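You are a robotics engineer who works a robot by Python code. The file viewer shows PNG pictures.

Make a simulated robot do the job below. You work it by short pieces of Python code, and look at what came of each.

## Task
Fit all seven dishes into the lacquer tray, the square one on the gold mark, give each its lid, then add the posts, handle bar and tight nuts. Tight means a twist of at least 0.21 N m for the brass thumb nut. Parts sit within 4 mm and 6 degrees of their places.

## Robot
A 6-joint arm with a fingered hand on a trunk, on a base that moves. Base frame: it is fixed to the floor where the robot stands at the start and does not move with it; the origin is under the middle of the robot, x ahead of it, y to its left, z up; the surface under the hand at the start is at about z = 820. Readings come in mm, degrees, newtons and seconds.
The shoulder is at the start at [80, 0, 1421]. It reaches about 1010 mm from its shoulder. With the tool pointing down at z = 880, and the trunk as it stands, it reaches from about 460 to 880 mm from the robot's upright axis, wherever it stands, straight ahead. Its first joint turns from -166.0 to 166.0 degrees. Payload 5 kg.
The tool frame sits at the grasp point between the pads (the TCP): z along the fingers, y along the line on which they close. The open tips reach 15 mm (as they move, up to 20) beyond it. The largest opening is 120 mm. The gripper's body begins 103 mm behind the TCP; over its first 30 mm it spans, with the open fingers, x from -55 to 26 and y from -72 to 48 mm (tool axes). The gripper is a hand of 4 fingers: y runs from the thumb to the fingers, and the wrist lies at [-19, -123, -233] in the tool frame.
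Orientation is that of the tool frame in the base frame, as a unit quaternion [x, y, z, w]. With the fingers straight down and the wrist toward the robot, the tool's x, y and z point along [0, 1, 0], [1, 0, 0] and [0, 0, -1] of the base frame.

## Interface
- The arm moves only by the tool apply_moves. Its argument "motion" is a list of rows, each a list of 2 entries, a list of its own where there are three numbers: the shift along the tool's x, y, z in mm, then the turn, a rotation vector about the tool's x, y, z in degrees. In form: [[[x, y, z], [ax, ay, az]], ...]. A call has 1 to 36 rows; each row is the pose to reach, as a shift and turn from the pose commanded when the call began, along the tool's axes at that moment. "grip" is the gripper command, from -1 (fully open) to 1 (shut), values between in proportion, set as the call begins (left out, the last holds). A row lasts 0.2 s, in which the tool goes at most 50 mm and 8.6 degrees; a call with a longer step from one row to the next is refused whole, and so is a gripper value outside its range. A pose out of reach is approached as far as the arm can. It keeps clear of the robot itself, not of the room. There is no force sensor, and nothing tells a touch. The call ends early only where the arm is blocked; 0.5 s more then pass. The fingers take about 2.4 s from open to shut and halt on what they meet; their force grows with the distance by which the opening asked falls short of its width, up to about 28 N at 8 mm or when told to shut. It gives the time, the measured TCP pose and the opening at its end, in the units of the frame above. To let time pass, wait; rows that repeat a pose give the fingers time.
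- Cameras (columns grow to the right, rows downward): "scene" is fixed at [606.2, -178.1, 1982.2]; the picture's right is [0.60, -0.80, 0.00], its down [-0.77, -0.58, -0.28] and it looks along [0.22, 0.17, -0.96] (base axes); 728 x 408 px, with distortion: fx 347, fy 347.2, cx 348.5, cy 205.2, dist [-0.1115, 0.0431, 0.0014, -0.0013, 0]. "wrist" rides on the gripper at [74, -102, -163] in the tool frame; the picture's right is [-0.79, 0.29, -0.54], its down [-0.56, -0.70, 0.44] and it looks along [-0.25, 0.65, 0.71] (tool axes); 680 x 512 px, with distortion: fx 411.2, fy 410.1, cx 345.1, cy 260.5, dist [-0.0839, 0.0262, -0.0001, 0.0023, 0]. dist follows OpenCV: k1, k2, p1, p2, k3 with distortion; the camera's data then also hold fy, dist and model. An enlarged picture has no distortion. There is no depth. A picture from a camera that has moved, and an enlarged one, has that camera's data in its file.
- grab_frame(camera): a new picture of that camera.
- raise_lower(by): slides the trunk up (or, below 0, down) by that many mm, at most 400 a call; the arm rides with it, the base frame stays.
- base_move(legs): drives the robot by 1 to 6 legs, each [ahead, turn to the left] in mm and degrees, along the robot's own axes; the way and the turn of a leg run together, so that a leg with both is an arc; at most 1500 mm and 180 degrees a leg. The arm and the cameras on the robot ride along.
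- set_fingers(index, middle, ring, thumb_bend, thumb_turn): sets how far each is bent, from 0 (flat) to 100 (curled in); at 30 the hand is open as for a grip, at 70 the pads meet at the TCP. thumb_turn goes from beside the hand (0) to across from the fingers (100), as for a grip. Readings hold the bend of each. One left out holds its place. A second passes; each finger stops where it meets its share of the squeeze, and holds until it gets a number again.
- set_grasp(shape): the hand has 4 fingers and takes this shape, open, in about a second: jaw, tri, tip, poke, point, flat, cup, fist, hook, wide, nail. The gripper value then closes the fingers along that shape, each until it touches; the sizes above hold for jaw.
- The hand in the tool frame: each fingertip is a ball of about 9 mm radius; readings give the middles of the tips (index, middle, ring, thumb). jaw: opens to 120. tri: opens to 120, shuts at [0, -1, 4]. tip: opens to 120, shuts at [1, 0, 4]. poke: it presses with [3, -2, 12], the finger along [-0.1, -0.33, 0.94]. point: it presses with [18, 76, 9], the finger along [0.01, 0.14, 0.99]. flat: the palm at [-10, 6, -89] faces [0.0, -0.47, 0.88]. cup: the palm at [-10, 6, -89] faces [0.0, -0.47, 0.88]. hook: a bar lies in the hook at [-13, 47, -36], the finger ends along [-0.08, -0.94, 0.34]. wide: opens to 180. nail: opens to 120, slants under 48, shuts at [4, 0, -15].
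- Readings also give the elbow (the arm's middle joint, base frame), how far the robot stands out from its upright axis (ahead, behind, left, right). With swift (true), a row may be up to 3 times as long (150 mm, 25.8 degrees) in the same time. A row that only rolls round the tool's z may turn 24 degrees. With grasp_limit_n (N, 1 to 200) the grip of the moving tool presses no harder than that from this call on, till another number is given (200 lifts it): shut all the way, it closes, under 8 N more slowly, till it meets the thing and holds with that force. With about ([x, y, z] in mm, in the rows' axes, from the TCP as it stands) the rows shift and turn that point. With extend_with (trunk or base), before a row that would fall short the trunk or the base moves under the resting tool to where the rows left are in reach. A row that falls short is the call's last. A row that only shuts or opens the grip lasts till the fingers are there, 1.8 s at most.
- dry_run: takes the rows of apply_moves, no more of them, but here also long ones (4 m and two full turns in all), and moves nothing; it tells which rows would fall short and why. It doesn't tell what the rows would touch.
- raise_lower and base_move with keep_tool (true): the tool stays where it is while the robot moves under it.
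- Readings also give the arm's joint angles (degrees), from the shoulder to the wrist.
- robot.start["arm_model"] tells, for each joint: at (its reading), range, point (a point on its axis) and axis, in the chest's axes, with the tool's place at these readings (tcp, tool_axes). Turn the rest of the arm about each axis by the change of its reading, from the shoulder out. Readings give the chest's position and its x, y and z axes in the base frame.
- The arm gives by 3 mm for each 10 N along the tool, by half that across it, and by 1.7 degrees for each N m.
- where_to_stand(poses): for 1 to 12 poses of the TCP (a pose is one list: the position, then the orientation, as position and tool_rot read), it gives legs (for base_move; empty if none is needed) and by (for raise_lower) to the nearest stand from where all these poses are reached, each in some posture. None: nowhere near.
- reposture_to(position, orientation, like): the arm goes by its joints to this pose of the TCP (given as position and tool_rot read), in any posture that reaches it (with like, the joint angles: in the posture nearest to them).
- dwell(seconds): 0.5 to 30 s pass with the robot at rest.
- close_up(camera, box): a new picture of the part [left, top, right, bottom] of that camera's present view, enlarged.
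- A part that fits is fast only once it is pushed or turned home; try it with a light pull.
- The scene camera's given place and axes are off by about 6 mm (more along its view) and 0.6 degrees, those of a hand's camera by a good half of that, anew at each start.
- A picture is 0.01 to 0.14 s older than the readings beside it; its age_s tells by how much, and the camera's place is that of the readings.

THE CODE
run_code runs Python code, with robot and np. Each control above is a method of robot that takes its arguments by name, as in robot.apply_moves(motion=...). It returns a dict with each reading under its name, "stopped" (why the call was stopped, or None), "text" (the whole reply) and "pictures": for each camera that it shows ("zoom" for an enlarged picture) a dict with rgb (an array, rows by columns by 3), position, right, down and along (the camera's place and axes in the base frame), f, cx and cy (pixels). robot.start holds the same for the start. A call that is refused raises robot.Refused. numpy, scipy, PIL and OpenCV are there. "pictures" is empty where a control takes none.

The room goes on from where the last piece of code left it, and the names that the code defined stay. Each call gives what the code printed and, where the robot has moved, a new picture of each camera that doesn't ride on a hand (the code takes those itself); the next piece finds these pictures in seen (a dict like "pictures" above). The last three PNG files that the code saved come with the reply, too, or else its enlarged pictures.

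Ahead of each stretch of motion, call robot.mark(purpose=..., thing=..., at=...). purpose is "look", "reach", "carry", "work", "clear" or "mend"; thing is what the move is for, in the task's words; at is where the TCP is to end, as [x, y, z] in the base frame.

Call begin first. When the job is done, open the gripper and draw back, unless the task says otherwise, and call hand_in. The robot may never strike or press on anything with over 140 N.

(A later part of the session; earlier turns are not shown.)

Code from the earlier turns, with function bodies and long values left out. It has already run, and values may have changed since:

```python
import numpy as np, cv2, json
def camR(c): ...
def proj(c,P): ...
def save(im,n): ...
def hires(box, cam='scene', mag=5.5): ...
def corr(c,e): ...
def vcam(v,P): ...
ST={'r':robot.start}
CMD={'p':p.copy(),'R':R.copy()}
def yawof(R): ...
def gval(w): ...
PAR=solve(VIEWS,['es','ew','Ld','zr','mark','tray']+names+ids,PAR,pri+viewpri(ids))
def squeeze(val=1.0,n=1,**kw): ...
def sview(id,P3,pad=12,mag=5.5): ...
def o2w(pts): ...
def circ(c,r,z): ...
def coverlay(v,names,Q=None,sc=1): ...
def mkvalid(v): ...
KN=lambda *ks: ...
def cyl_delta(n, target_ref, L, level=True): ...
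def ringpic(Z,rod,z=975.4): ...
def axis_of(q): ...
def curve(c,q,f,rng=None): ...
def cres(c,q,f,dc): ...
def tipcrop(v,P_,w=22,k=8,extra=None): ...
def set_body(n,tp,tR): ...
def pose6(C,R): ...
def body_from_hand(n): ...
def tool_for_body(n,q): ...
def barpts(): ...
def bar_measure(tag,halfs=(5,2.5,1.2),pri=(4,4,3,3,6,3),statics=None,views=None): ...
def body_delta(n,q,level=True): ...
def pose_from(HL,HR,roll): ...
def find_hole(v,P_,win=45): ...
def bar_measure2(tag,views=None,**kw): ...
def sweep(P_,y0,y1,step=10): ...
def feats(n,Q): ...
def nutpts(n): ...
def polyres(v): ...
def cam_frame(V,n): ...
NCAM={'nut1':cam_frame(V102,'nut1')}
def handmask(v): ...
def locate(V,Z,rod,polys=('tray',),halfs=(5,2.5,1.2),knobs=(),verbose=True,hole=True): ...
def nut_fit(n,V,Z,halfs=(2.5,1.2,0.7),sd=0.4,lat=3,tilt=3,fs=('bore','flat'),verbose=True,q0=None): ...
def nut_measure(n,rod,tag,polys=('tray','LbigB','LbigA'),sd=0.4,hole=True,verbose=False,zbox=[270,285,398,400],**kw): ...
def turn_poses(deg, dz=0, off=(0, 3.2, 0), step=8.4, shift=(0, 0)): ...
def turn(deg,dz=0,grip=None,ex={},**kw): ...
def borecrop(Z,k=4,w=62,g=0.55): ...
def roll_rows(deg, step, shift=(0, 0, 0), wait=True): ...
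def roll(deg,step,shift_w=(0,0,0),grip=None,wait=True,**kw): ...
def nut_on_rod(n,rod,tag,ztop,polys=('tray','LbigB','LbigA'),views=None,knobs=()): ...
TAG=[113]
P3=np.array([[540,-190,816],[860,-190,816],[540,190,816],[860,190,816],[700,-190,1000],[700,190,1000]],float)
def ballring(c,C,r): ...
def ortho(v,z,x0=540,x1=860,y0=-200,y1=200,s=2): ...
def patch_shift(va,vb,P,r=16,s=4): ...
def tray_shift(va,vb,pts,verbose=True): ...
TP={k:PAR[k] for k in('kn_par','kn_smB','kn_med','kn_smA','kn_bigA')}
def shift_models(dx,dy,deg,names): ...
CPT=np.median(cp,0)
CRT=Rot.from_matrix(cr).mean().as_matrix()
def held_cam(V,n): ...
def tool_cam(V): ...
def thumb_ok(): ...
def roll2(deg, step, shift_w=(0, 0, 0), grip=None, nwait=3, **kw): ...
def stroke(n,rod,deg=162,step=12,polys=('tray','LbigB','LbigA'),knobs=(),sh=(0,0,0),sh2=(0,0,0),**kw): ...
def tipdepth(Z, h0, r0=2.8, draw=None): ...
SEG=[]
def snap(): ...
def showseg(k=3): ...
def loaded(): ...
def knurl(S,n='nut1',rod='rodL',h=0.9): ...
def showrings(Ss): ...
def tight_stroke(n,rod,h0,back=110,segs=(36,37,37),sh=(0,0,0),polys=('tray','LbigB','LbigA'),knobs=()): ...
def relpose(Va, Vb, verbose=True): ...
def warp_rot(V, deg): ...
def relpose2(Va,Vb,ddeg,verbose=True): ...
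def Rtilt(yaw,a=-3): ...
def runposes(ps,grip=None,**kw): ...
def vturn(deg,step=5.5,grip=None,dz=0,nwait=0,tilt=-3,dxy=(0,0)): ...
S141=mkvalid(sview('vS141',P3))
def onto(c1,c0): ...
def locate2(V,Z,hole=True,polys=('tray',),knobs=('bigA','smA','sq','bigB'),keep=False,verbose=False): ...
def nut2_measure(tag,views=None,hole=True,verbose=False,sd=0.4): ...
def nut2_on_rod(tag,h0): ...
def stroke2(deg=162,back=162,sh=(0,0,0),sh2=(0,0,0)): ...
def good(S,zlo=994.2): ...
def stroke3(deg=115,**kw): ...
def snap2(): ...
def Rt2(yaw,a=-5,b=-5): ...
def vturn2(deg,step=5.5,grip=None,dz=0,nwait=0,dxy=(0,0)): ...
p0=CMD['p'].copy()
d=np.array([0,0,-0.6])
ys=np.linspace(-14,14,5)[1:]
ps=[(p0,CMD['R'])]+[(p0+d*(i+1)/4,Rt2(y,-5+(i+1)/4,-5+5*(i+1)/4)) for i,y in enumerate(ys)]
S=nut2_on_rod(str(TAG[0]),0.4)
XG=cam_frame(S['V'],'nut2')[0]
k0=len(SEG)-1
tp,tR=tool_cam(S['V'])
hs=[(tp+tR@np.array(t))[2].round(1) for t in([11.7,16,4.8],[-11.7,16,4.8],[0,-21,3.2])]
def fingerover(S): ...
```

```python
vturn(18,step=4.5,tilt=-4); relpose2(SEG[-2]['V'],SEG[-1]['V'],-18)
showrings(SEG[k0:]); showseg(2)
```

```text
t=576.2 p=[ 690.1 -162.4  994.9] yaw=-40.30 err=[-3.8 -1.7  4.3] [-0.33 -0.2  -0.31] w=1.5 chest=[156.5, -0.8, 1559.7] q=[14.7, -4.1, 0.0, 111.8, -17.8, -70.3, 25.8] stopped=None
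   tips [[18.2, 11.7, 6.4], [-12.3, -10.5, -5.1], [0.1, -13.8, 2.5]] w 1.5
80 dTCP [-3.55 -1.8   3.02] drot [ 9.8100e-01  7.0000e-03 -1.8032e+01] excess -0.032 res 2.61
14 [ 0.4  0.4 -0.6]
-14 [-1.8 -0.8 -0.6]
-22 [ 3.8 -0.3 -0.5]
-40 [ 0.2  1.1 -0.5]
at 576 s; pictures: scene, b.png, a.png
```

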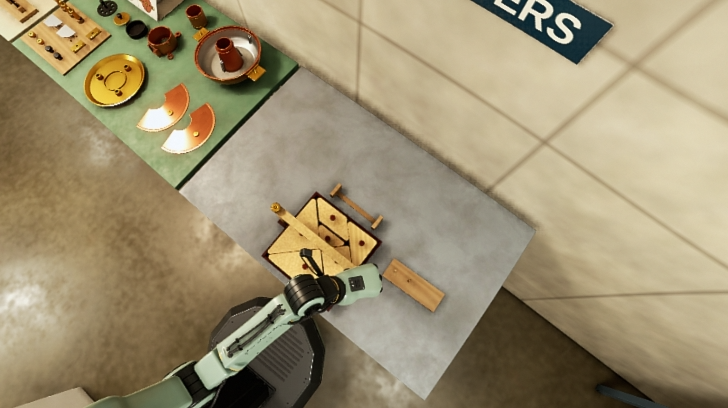

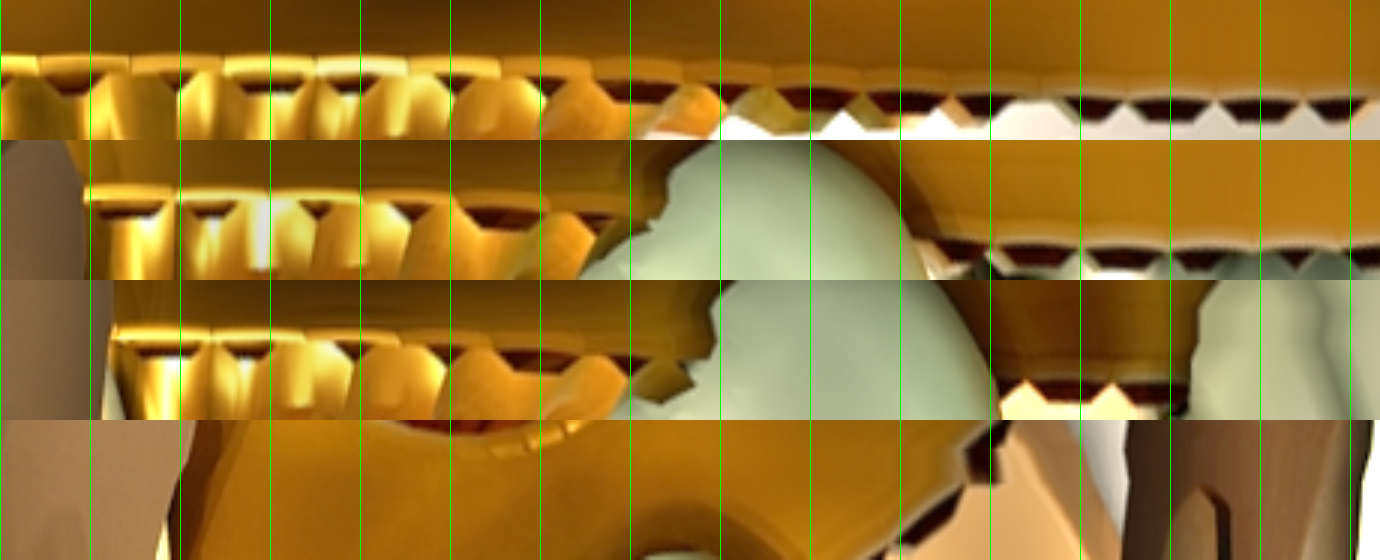

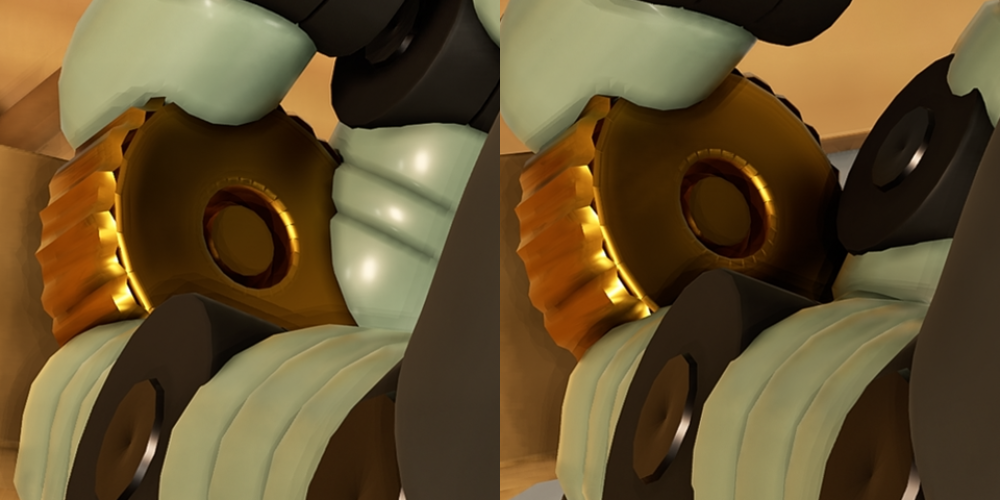

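```python
robot.mark(purpose='mend',thing='brass thumb nut',at=[695,-160.5,991.5])
Sg=SEG[-1]
r=squeeze(gval(42)); snap(); SEG[-1]['yaw']=ST['yaw']; relpose2(SEG[-2]['V'],SEG[-1]['V'],0)
keep=XG.copy(); XG=keep+CRT.T@np.array([6.5,1.5,3.5]); Sg.pop('ring'); knurl(Sg); XG=keep
showrings(SEG[-4:]); save(np.concatenate([fingerover(SEG[-2]),fingerover(SEG[-1])],1),'a.png')
S160=mkvalid(sview('vS160',P3)); x=tray_shift(S141,S160,TP,verbose=False)
```

```text
t=578.7 p=[ 692.5 -160.9  992.7] yaw=-39.90 err=[-1.4 -0.2  2.1] [-0.19 -0.24  0.1 ] w=44.1 chest=[161.0, 0.4, 1558.8] q=[14.5, -4.2, 0.0, 111.6, -17.6, -69.8, 25.9] stopped=None
[[10.5, 29.4, 4.5], [-11.2, 30.4, 4.8], [-32.3, -9.3, -65.8], [-0.1, -30.7, 3.1]] [56.0, 56.0, 95.0, 55.0, 100.0]
   tips [[10.5, 29.4, 4.5], [-11.2, 30.4, 4.8], [-0.1, -30.7, 3.1]] w 44.1
67 dTCP [ 3.78  2.72 -2.16] drot [0.175 0.099 0.286] excess 0.286 res 0.31
-14 [-1.8 -0.8 -0.6]
-22 [ 3.8 -0.3 -0.5]
-40 [5.3 3.  2.9]
-40 [ 1.3  1.9 -0.7]
shift [ 0.21 -0.04] rot 0.1 res 0.26
at 579 s; pictures: scene, b.png, a.png
```

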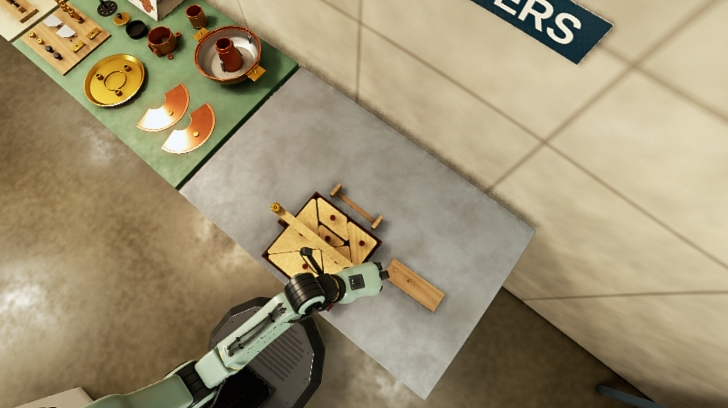

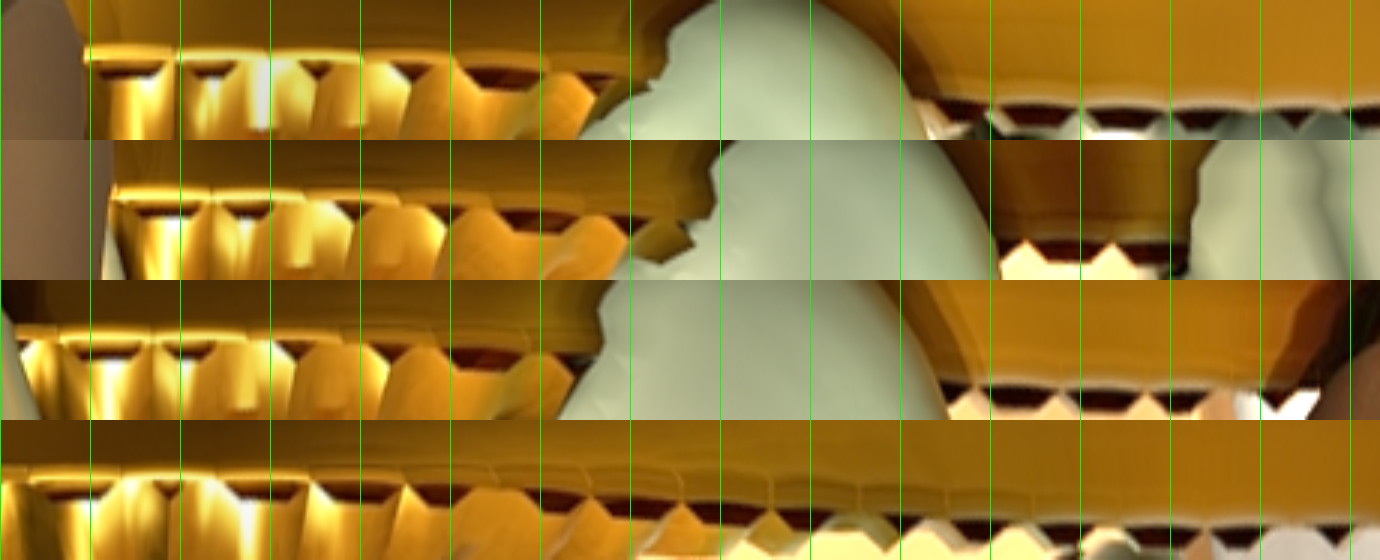

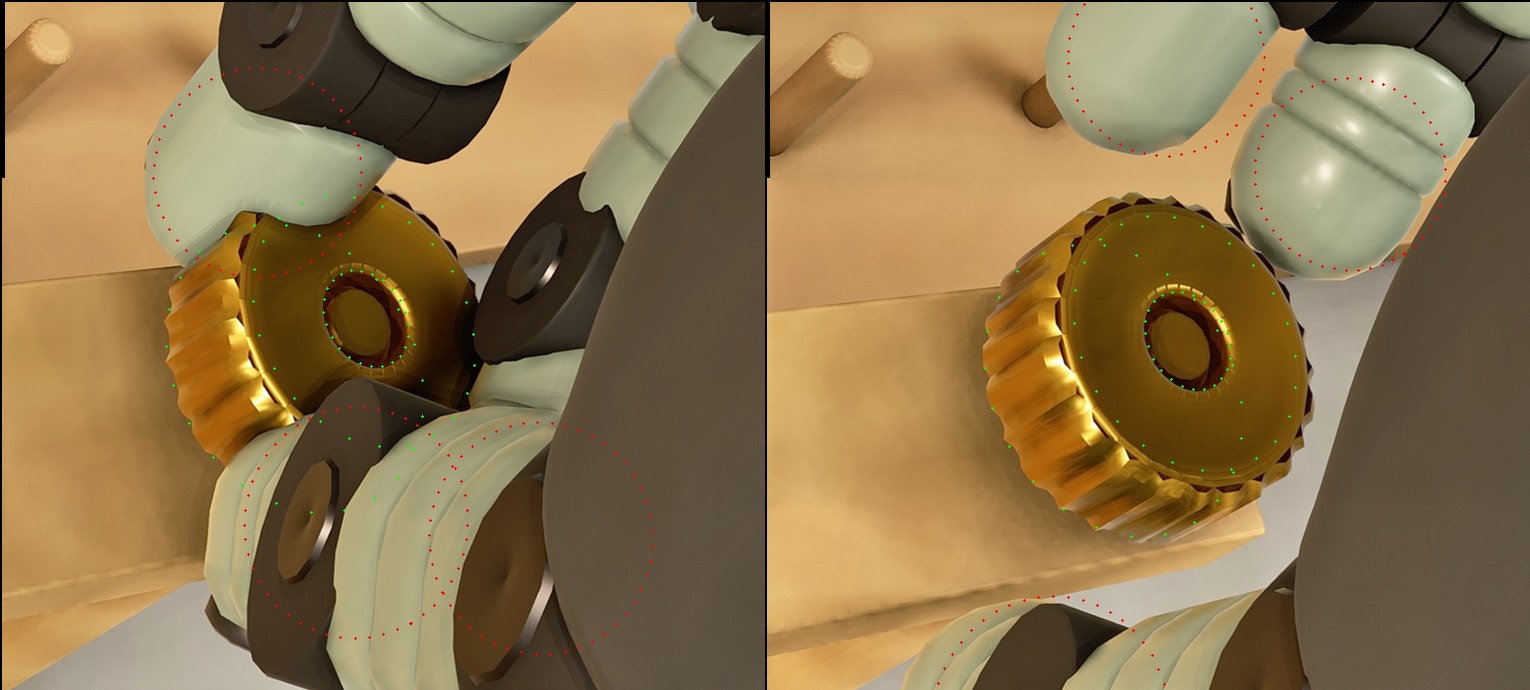

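```python
robot.mark(purpose='work',thing='brass thumb nut',at=[695.4,-160.3,990.5])
p0=CMD['p'].copy(); d=np.array([0.3,0.6,-1.0]); ys=np.linspace(-40,12,8)[1:]
r=runposes([(p0+d*(i+1)/7,Rtilt(y,-4)) for i,y in enumerate(ys)]); ST['yaw']=12
S=nut2_on_rod(str(TAG[0]),0.55); TAG[0]+=1
XG=cam_frame(S['V'],'nut2')[0]; snap2(); SEG[-1]['yaw']=12; k0=len(SEG)-1
tp,tR=tool_cam(S['V']); hs=[(tp+tR@np.array(t))[2].round(1) for t in([11.7,16,4.8],[-11.7,16,4.8],[0,-21,3.2])]; print('closed tip heights',hs)
assert np.linalg.norm(S['held'][:2]-[0,0.8])<2 and thumb_ok()
vturn(14,step=4.7,grip=1,nwait=1,tilt=-4)
showrings(SEG[k0:]); save(np.concatenate([fingerover(SEG[-2]),fingerover(SEG[-1])],1),'a.png')
```

```text
t=580.6 p=[ 695.2 -158.9  992. ] yaw=12.43 err=[1.  1.2 2.4] [ 0.08 -0.23  0.43] w=44.1 chest=[160.9, 0.1, 1558.8] q=[33.0, 1.2, 0.0, 105.6, 28.7, -76.7, -44.3] stopped=None
  top-tip [ 0.97 -0.64  0.63] depth 0.98 held [-1.   2.  -1.5] tcp [ 693.7 -159.9  990.6] view [-1.5  1.2 -1.  -0.2 -0.  -0.1] [[10.5, 29.4, 4.5], [-11.2, 30.4, 4.8], [-0.1, -30.7, 3.1]]
   tips [[10.5, 29.4, 4.5], [-11.2, 30.4, 4.8], [-0.1, -30.7, 3.1]] w 44.1
closed tip heights [np.float64(987.1), np.float64(987.0), np.float64(985.8)]
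t=582.7 p=[ 693.5 -160.4  991.9] yaw=-1.71 err=[-0.7 -0.3  2.3] [ 0.06 -0.22  0.3 ] w=16.6 chest=[160.9, 0.6, 1558.8] q=[29.3, -2.2, 0.0, 109.2, 19.0, -70.3, -28.0] stopped=None
   tips [[12.3, 15.9, 5.3], [-11.9, 17.9, 4.8], [-0.5, -18.7, 3.2]] w 16.6
12 [-0.9  1.9 -1.7]
-2 [-1.2  2.6 -1.5]
at 583 s; pictures: scene, b.png, a.png
```

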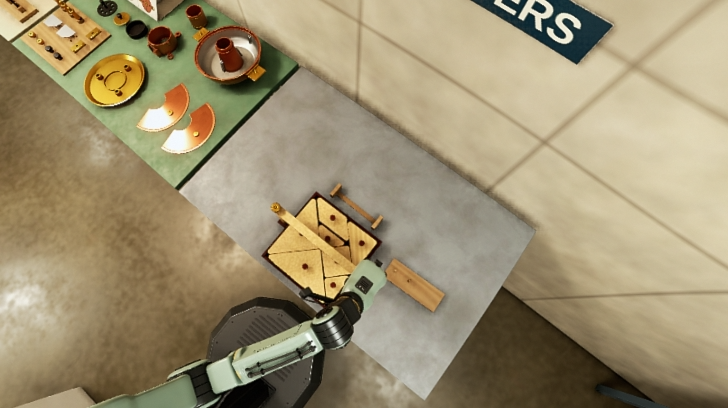

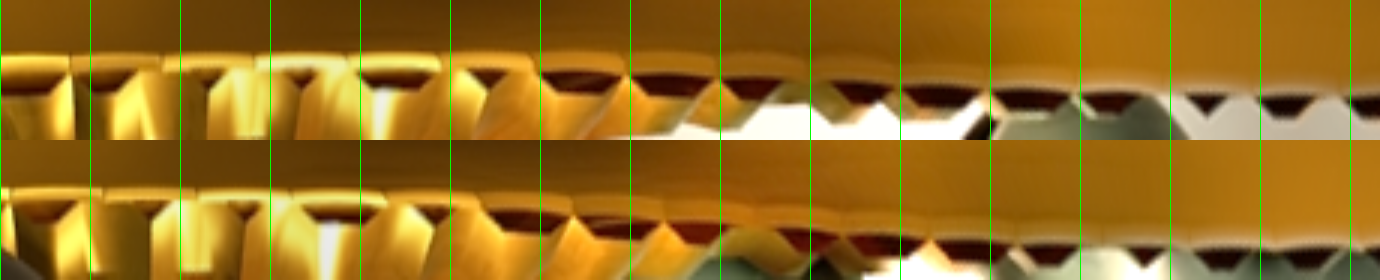

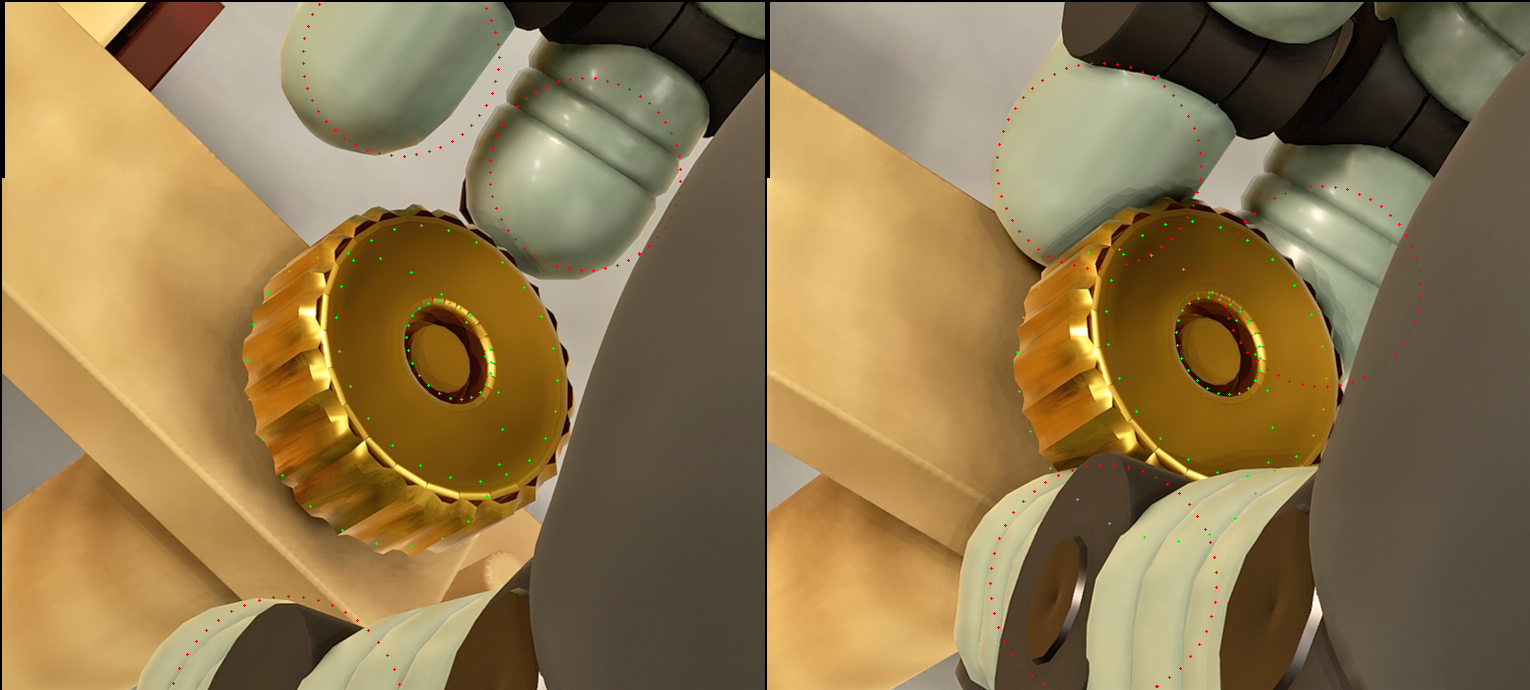

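```python
def gripspan():
    f=np.array(ST['r']['fingertips']); return (f[0,1]+f[1,1])/2-f[3,1]
for k in range(3):
    vturn(13,step=4.4,tilt=-4); print('   span',round(gripspan(),1))
    if gripspan()<32.5 or ST['r']['fingertips'][3][0]<-4.8 or ST['r']['fingertips'][3][0]>1.5: break
showrings(SEG[k0:]); showseg(3)
```

```text
t=583.9 p=[ 694.9 -158.5  991. ] yaw=-14.73 err=[0.7 1.6 1.4] [ 0.15 -0.27  0.28] w=16.6 chest=[158.8, 1.3, 1561.0] q=[24.6, -4.1, 0.0, 111.2, 7.2, -66.4, -10.1] stopped=None
   tips [[9.7, 15.1, 3.4], [-11.3, 18.3, 5.9], [-2.4, -20.0, 3.1]] w 16.6
   span 36.7
t=585.0 p=[ 696.9 -157.7  992.2] yaw=-27.43 err=[2.7 2.4 2.6] [-0.28 -0.69  0.58] w=15.8 chest=[160.2, 1.2, 1559.8] q=[19.1, -4.9, 0.0, 112.1, -6.0, -65.9, 8.9] stopped=None
   tips [[10.6, 13.1, 3.7], [-12.0, 20.5, 5.8], [-2.4, -20.0, 3.1]] w 15.8
   span 36.8
t=586.2 p=[ 697.4 -157.8  994.2] yaw=-40.41 err=[3.2 2.3 4.6] [-0.13 -0.36  0.6 ] w=11.2 chest=[160.7, 1.5, 1559.8] q=[14.0, -3.8, 0.0, 111.5, -18.0, -70.3, 26.9] stopped=None
   tips [[11.0, 8.7, 3.6], [-12.2, 17.1, 4.9], [0.3, -15.6, 3.1]] w 11.2
   span 28.5
12 [-0.9  1.9 -1.7]
-2 [-1.2  2.6 -1.5]
-15 [-1.9  2.  -1.4]
-28 [-2.9  0.8 -1.6]
-41 [-2.3  0.1 -1.5]
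at 586 s; pictures: scene, b.png, a.png
```

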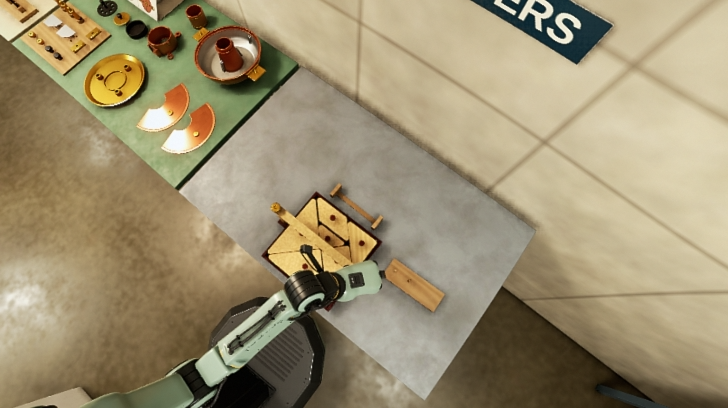

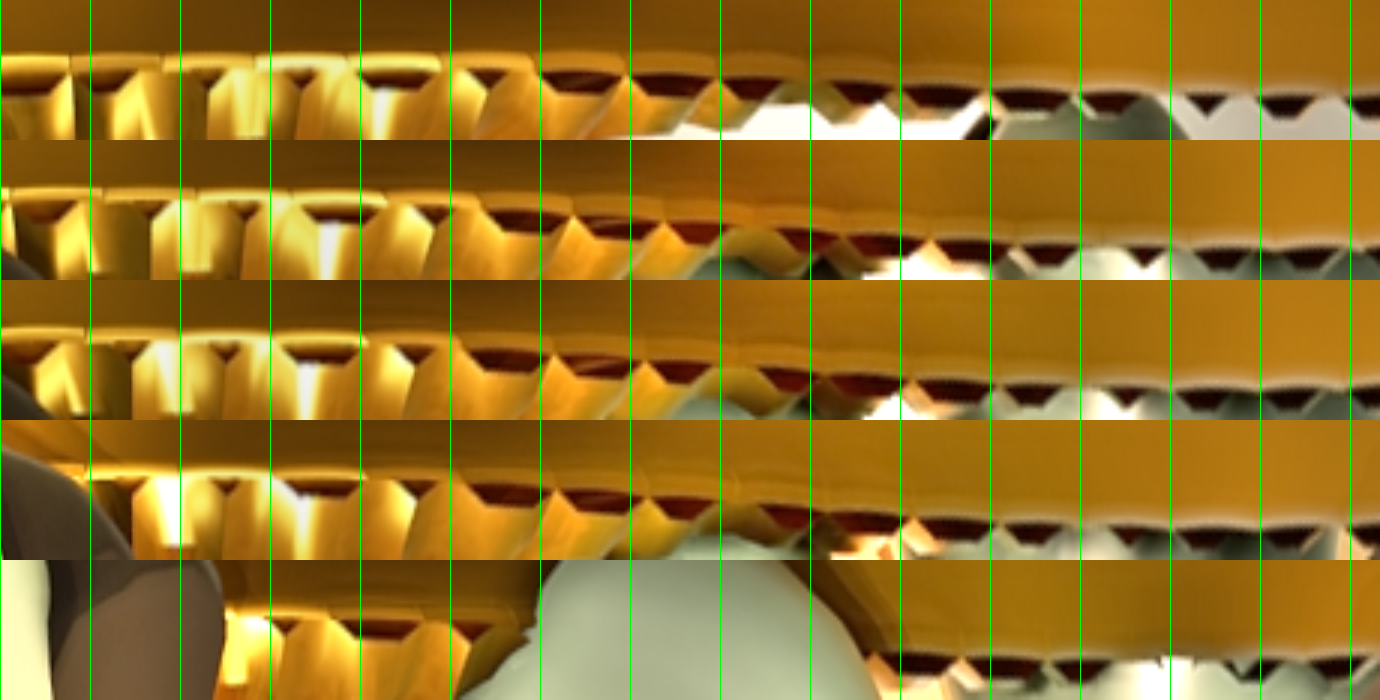

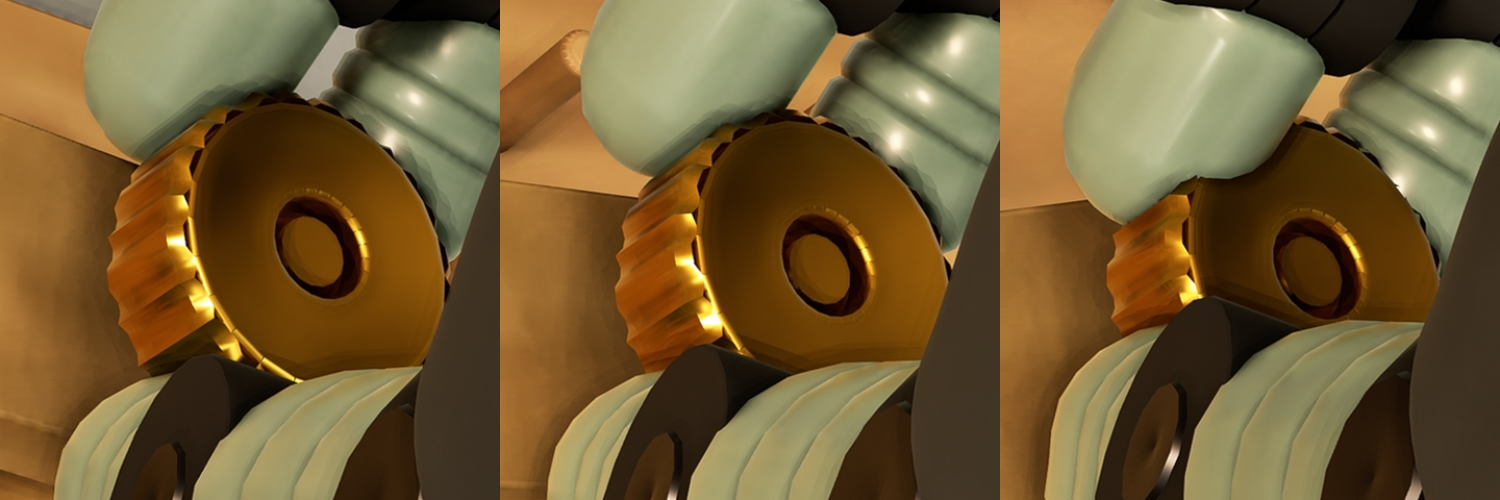

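```python
def fitstate(Sg,tag,h0=0.4,tilt=3):
    n='nut2'; V=mkvalid(dict(Sg['V'],id='vW'+tag)); Z=mkvalid(dict(id='vW'+tag,kind='wrist',c=Sg['Z'],r=Sg['r']))
    q0=np.r_[PAR['rodR'][:2],991.6+h0,0,0]; PAR[V['id']]=np.zeros(6); PAR[n]=q0.copy(); NCAM['cur']=cam_frame(V,n)
    locate2(V,Z,hole=False,knobs=('par','smB','med','sq')); c=vcam(V,PAR); C0=c['position']+camR(c).T@(CRT.T@(Sg['held']-CPT))
    C,R=nut_fit(n,V,Z,sd=2,tilt=tilt,verbose=False,q0=np.r_[C0,0,0])
    print(round(Sg['yaw']),'top-tip',(C-PAR['rodR'][:3]).round(2),'tilt',PAR[n][3:].round(1),'held',held_cam(V,n).round(1),'tcp',tool_cam(V)[0].round(1),'yaw',round(yawof(tool_cam(V)[1]),2),'depth',round(tipdepth(Z,h0),2)); return V,Z
for i in (-3,-2,-1): V,Z=fitstate(SEG[i],'170')
save(np.concatenate([fingerover(SEG[-2]),coverlay(Z,['nut2','bar'],sc=1)[:690,:765]],1),'a.png')
big=hires([250,270,420,420],cam='wrist',mag=6); save((255*(big['rgb']/255.)**0.7).astype(np.uint8),'b.png')
Zs=hires([335,255,395,305],mag=6); save(cv2.resize(Zs['rgb'],None,fx=1.8,fy=1.8),'c.png')
```

```text
-15 top-tip [ 0.05 -0.97  1.79] tilt [0.1 1.9] held [-1.7  1.8 -1.8] tcp [ 693.7 -158.7  991.5] yaw -14.84 depth 0.6
-28 top-tip [-0.22 -0.66  2.58] tilt [0.2 1.1] held [-2.8  0.7 -1.8] tcp [ 695.4 -157.7  992.4] yaw -27.47 depth 0.59
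-41 top-tip [-1.88  0.63  4.23] tilt [1.4 0.2] held [-2.4  0.2 -1.4] tcp [ 694.4 -157.3  994.4] yaw -40.54 depth 0.5
at 586 s; pictures: a.png, b.png, c.png
```

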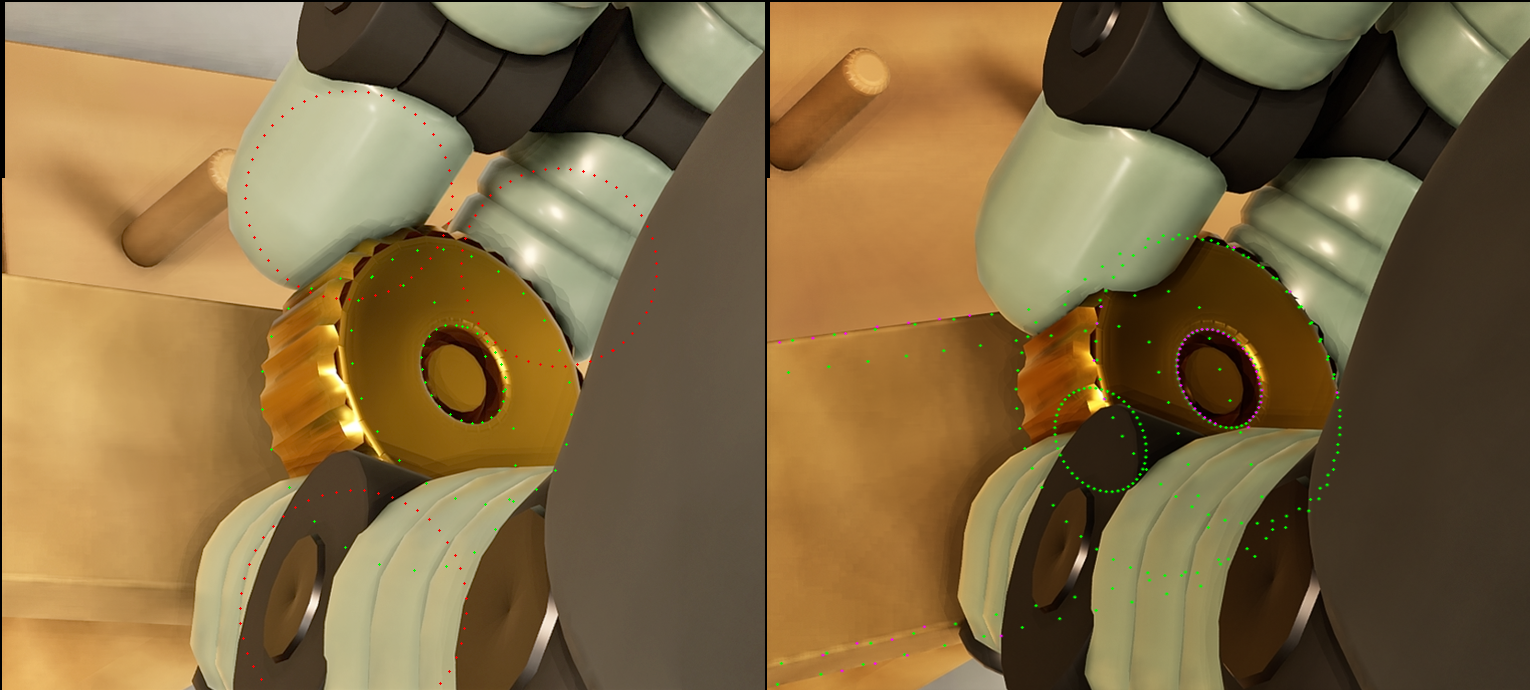

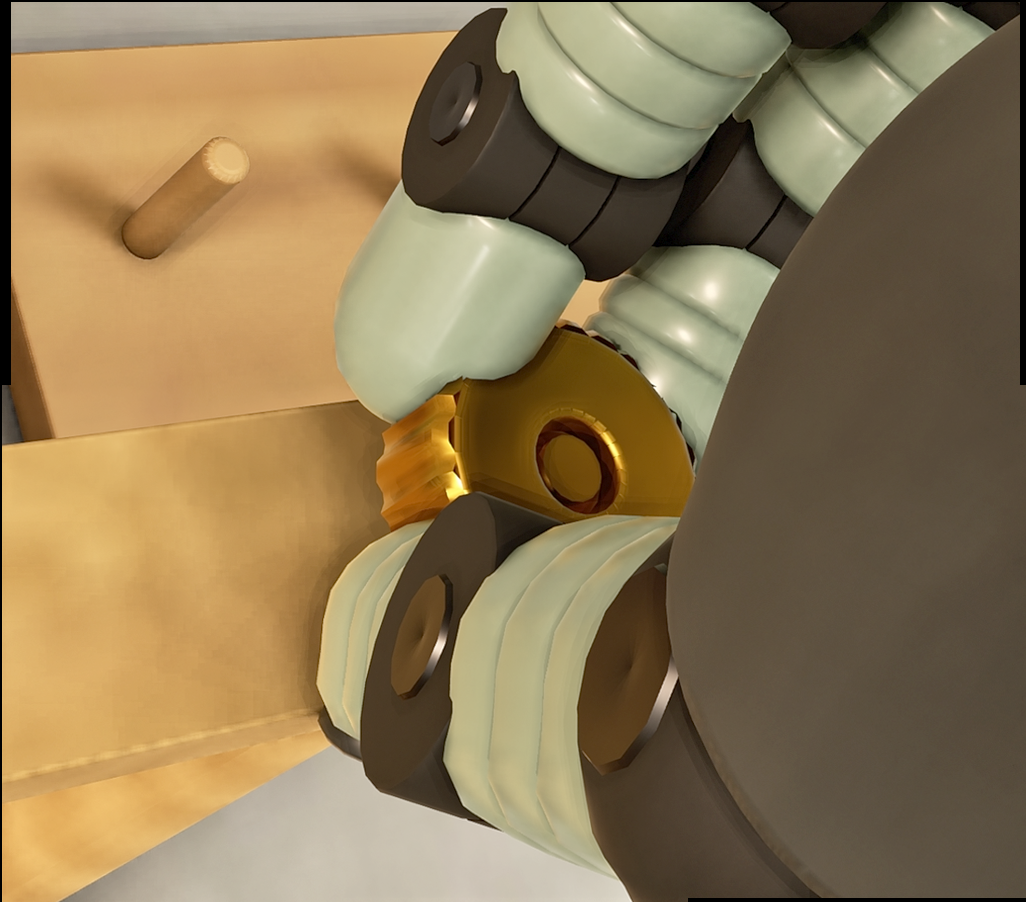

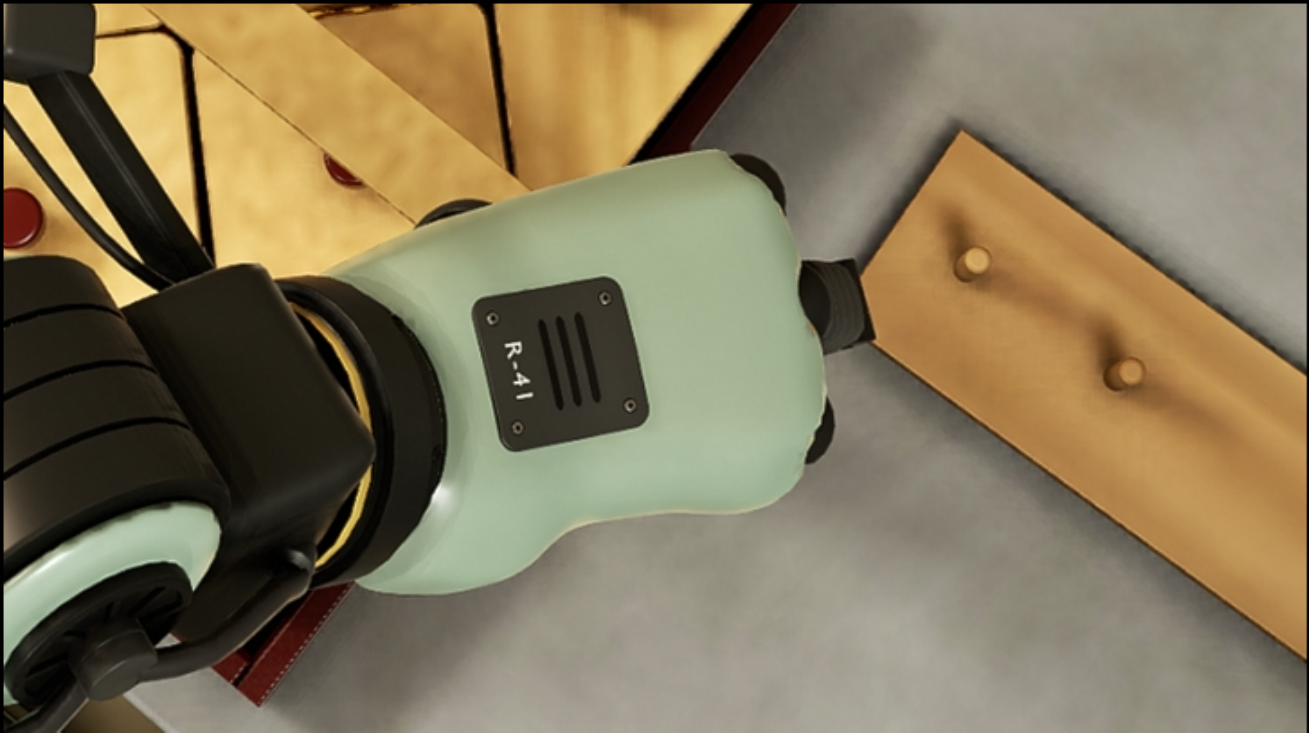

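```python
r=squeeze(gval(42)); snap(); SEG[-1]['yaw']=ST['yaw']; relpose2(SEG[-2]['V'],SEG[-1]['V'],0)
showrings(SEG[k0:]); save(np.concatenate([fingerover(SEG[-2]),fingerover(SEG[-1])],1),'a.png')
```

```text
t=588.3 p=[ 694.8 -160.7  991.8] yaw=-40.93 err=[ 0.6 -0.6  2.2] [-0.06 -0.22  0.08] w=44.1 chest=[160.1, -1.3, 1558.6] q=[14.1, -3.9, 0.0, 111.2, -18.3, -70.3, 27.3] stopped=None
[[10.5, 29.7, 3.5], [-11.7, 29.7, 5.1], [-33.8, -7.8, -65.9], [0.0, -31.9, 3.0]] [56.0, 56.0, 95.0, 55.0, 100.0]
   tips [[10.5, 29.7, 3.5], [-11.7, 29.7, 5.1], [0.0, -31.9, 3.0]] w 44.1
79 dTCP [-1.79 -2.46 -1.99] drot [-0.08   0.039 -0.6  ] excess -0.6 res 0.29
12 [-0.9  1.9 -1.7]
-2 [-1.2  2.6 -1.5]
-15 [-1.9  2.  -1.4]
-28 [-2.9  0.8 -1.6]
-41 [-2.3  0.1 -1.5]
-41 [ 0.1  1.2 -1.8]
at 588 s; pictures: scene, b.png, a.png
```

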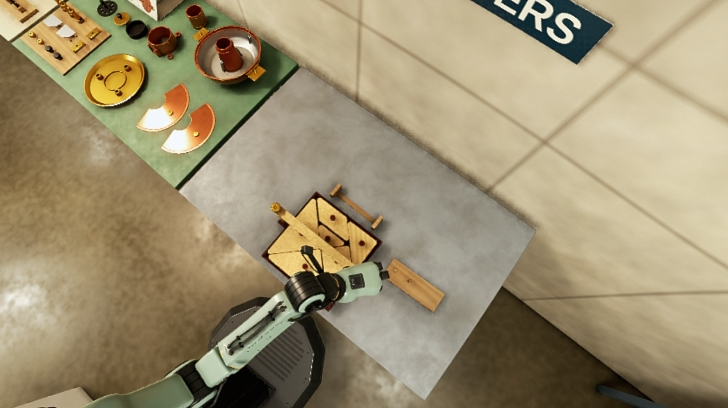

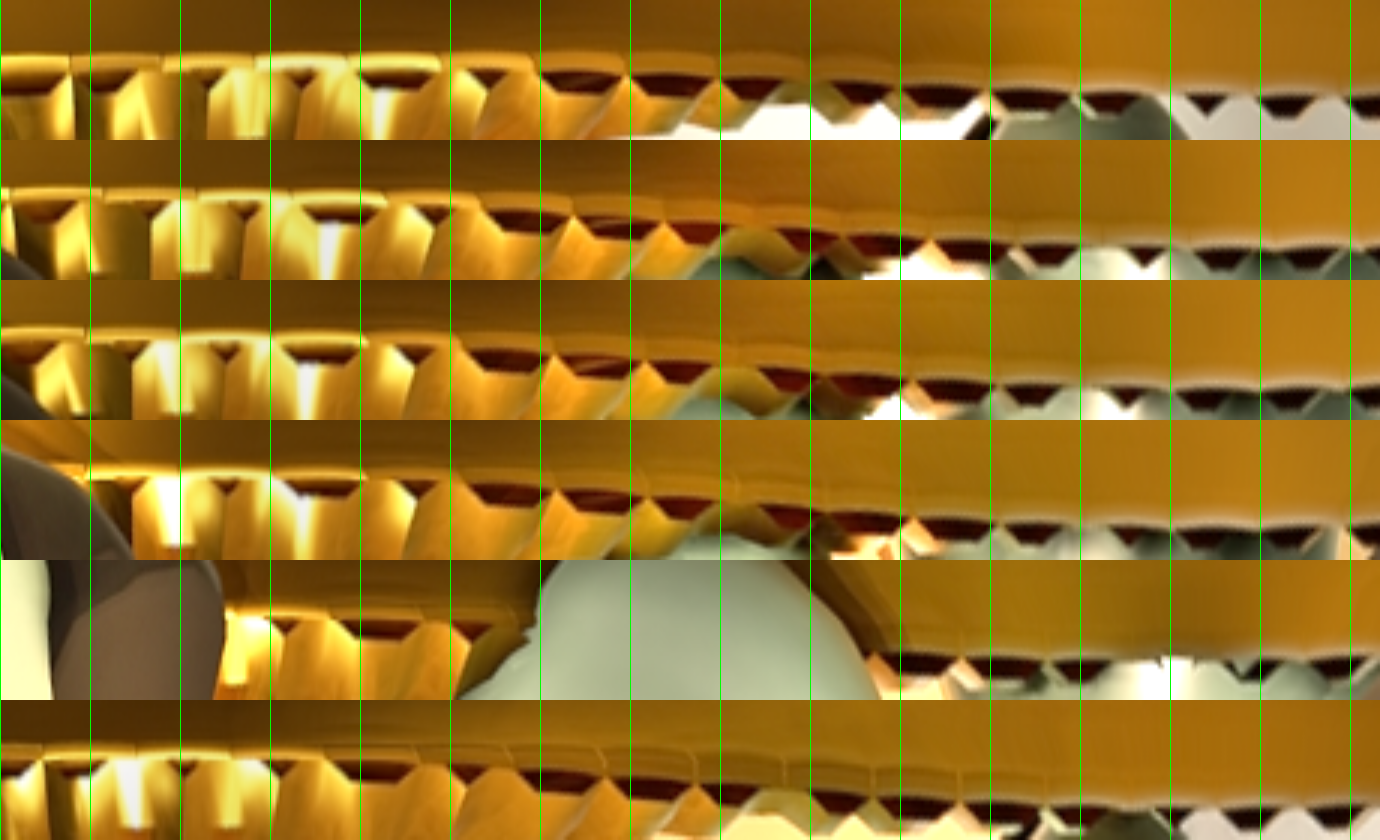

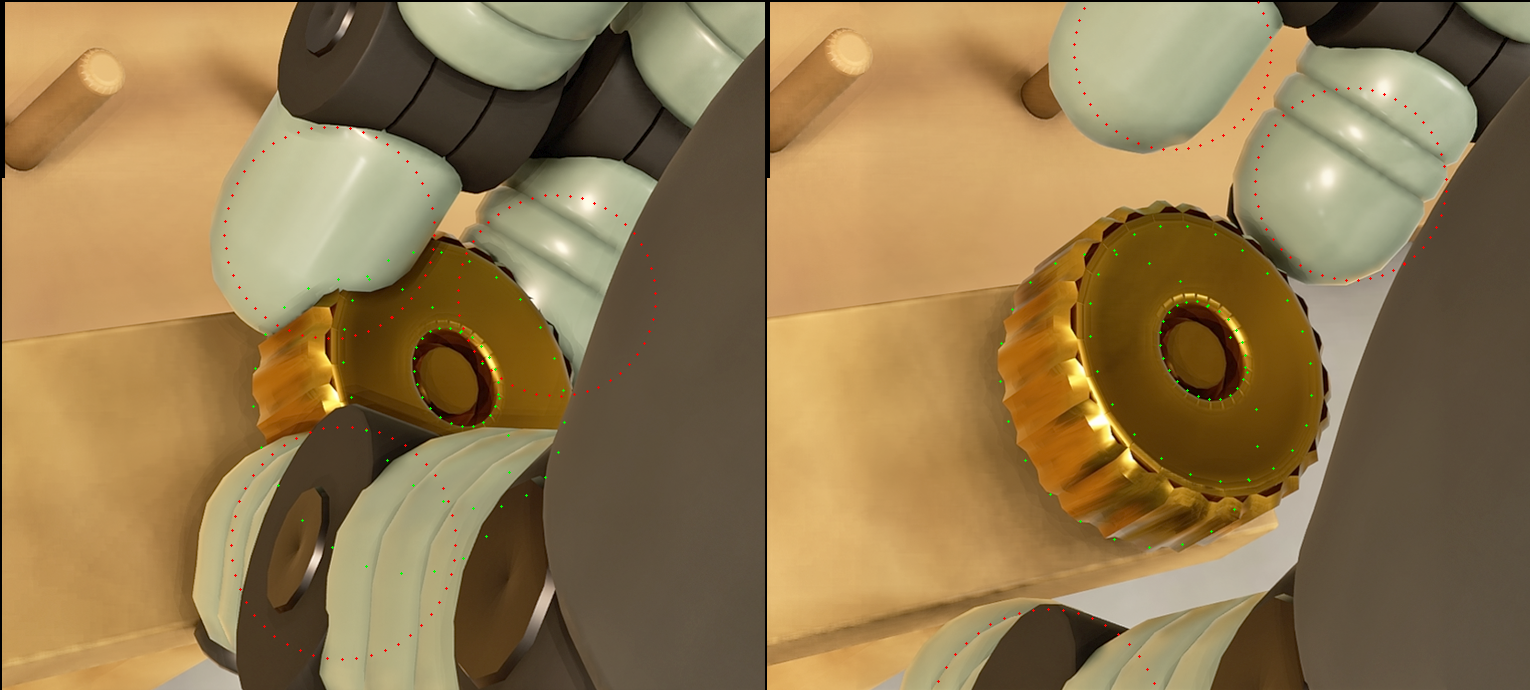

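```python
p0=CMD['p'].copy(); d=np.array([0.3,0,-0.4]); ys=np.linspace(-41,10,8)[1:]
r=runposes([(p0+d*(i+1)/7,Rtilt(y,-4)) for i,y in enumerate(ys)]); ST['yaw']=10
S=nut2_on_rod(str(TAG[0]),0.4); TAG[0]+=1
XG=cam_frame(S['V'],'nut2')[0]; snap2(); SEG[-1]['yaw']=10; k0=len(SEG)-1
tp,tR=tool_cam(S['V']); hs=[(tp+tR@np.array(t))[2].round(1) for t in([11.7,16,4.8],[-11.7,16,4.8],[0,-21,3.2])]; print('closed tip heights',hs)
assert np.linalg.norm(S['held'][:2]-[0,0.8])<2.2 and thumb_ok()
vturn(12,step=4,grip=1,nwait=1,tilt=-4); print('   span',round(gripspan(),1))
showrings(SEG[k0-1:]); save(np.concatenate([fingerover(SEG[-2]),fingerover(SEG[-1])],1),'a.png')
```

```text
t=590.1 p=[ 695.6 -160.7  989.4] yaw=10.32 err=[ 1.1 -0.6  0.2] [-0.16 -0.41  0.31] w=44.0 chest=[160.4, -1.8, 1558.6] q=[32.4, 0.7, 0.0, 106.0, 27.3, -75.4, -42.1] stopped=None
  top-tip [-0.21 -0.94  0.38] depth 0.81 held [-0.1 -0.1 -3.2] tcp [ 694.9 -160.6  988.8] view [-1.4  2.8  0.4 -0.2  0.1 -0.2] [[10.5, 29.7, 3.5], [-11.7, 29.7, 5.1], [0.0, -30.7, 2.8]]
   tips [[10.5, 29.7, 3.5], [-11.7, 29.7, 5.1], [0.0, -30.7, 2.8]] w 44.0
closed tip heights [np.float64(985.3), np.float64(985.3), np.float64(984.0)]
t=592.2 p=[ 696.2 -158.6  991.1] yaw=-1.87 err=[1.7 1.5 1.9] [0.15 0.03 0.14] w=19.2 chest=[160.7, 0.0, 1559.6] q=[29.0, -1.9, 0.0, 109.1, 18.7, -70.4, -27.5] stopped=None
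   tips [[10.6, 13.4, 3.8], [-12.2, 17.7, 5.3], [2.1, -21.9, 3.0]] w 19.2
   span 37.4
-41 [ 0.1  1.2 -1.8]
10 [-0.1  0.1 -3.1]
-2 [-1.8 -0.2 -3.1]
at 592 s; pictures: scene, b.png, a.png
```

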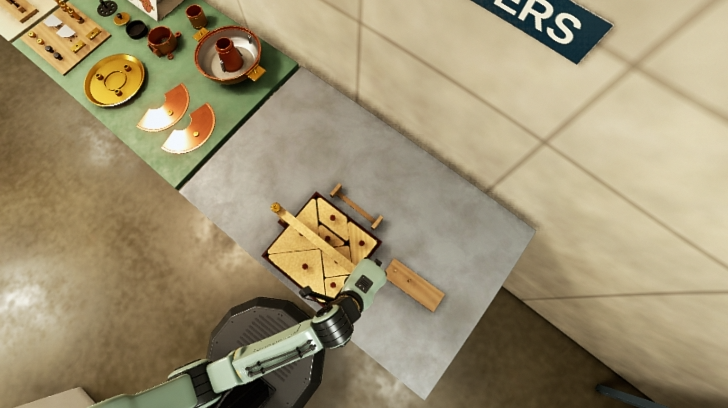

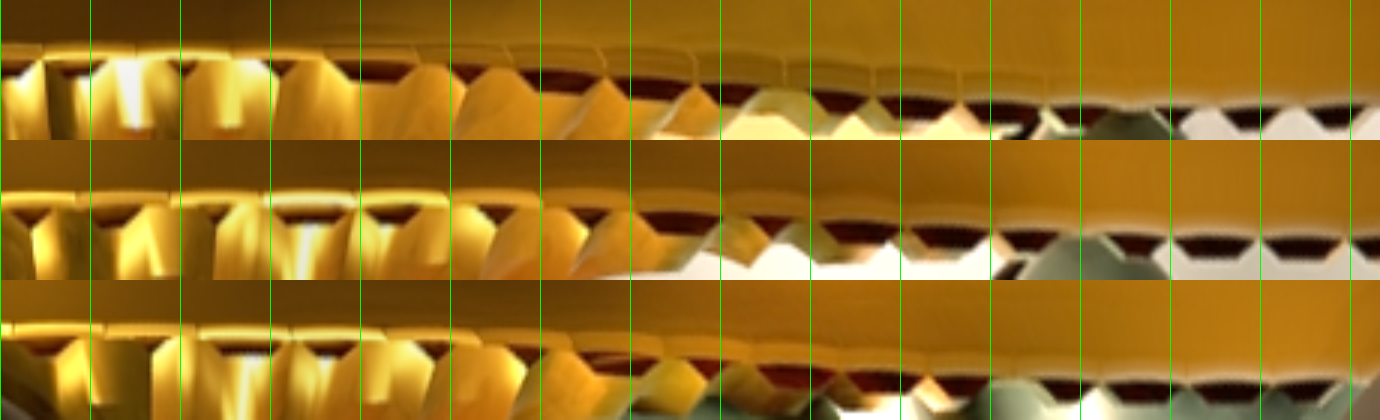

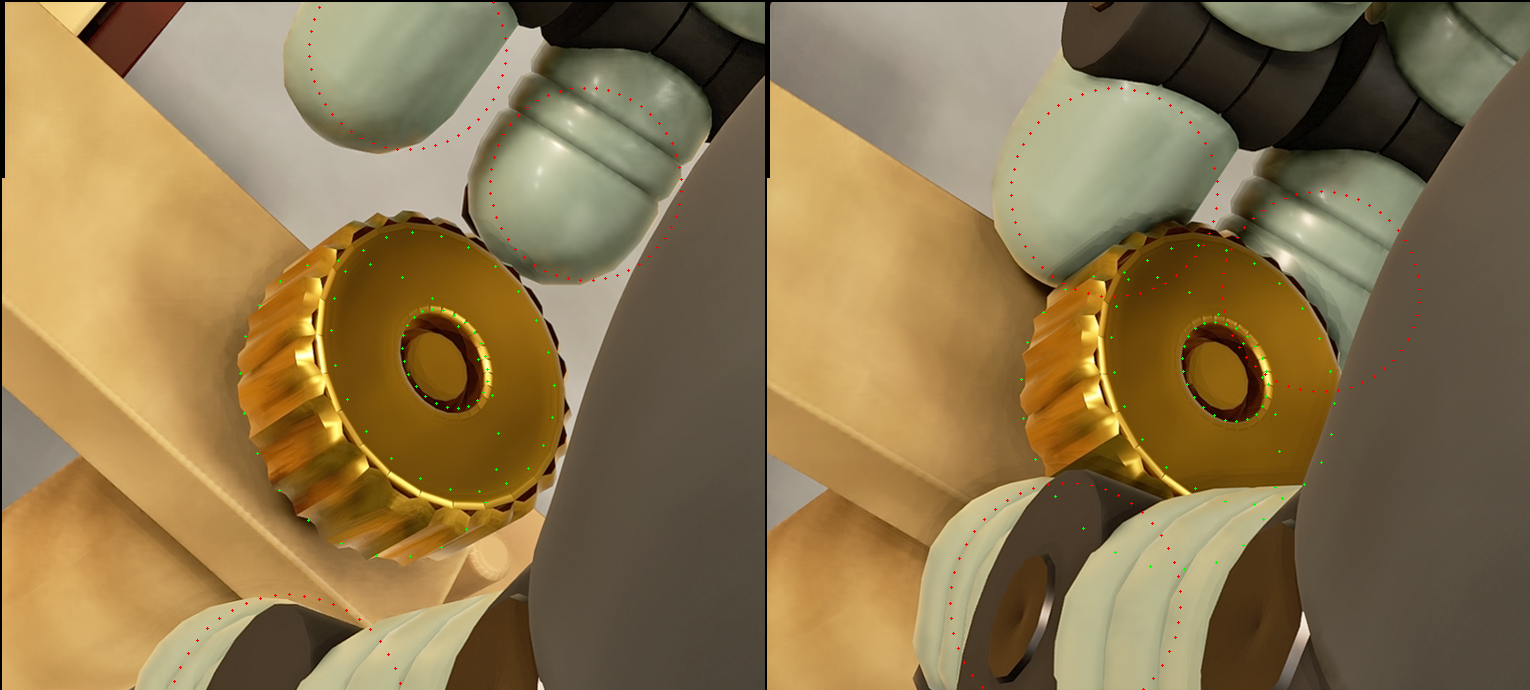

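```python
for k in range(2):
    vturn(9,step=3,tilt=-4); print('   span',round(gripspan(),1)); f=ST['r']['fingertips']
    if gripspan()<33 or f[3][0]<-4.5 or f[3][0]>3.5: break
showrings(SEG[k0:]); showseg(3)
```

```text
t=593.3 p=[ 699.5 -157.   994. ] yaw=-10.81 err=[5.  3.1 4.8] [ 0.09 -0.49  0.21] w=8.1 chest=[161.9, 0.9, 1559.5] q=[25.4, -3.2, 0.0, 110.6, 10.6, -67.2, -15.0] stopped=None
   tips [[10.7, 9.6, 4.0], [-11.5, 9.4, 4.5], [13.2, 3.1, -3.2]] w 8.1
   span 6.4
10 [-0.1  0.1 -3.1]
-2 [-1.8 -0.2 -3.1]
-11 [-0.1 -0.1 -3.2]
at 593 s; pictures: scene, b.png, a.png
```

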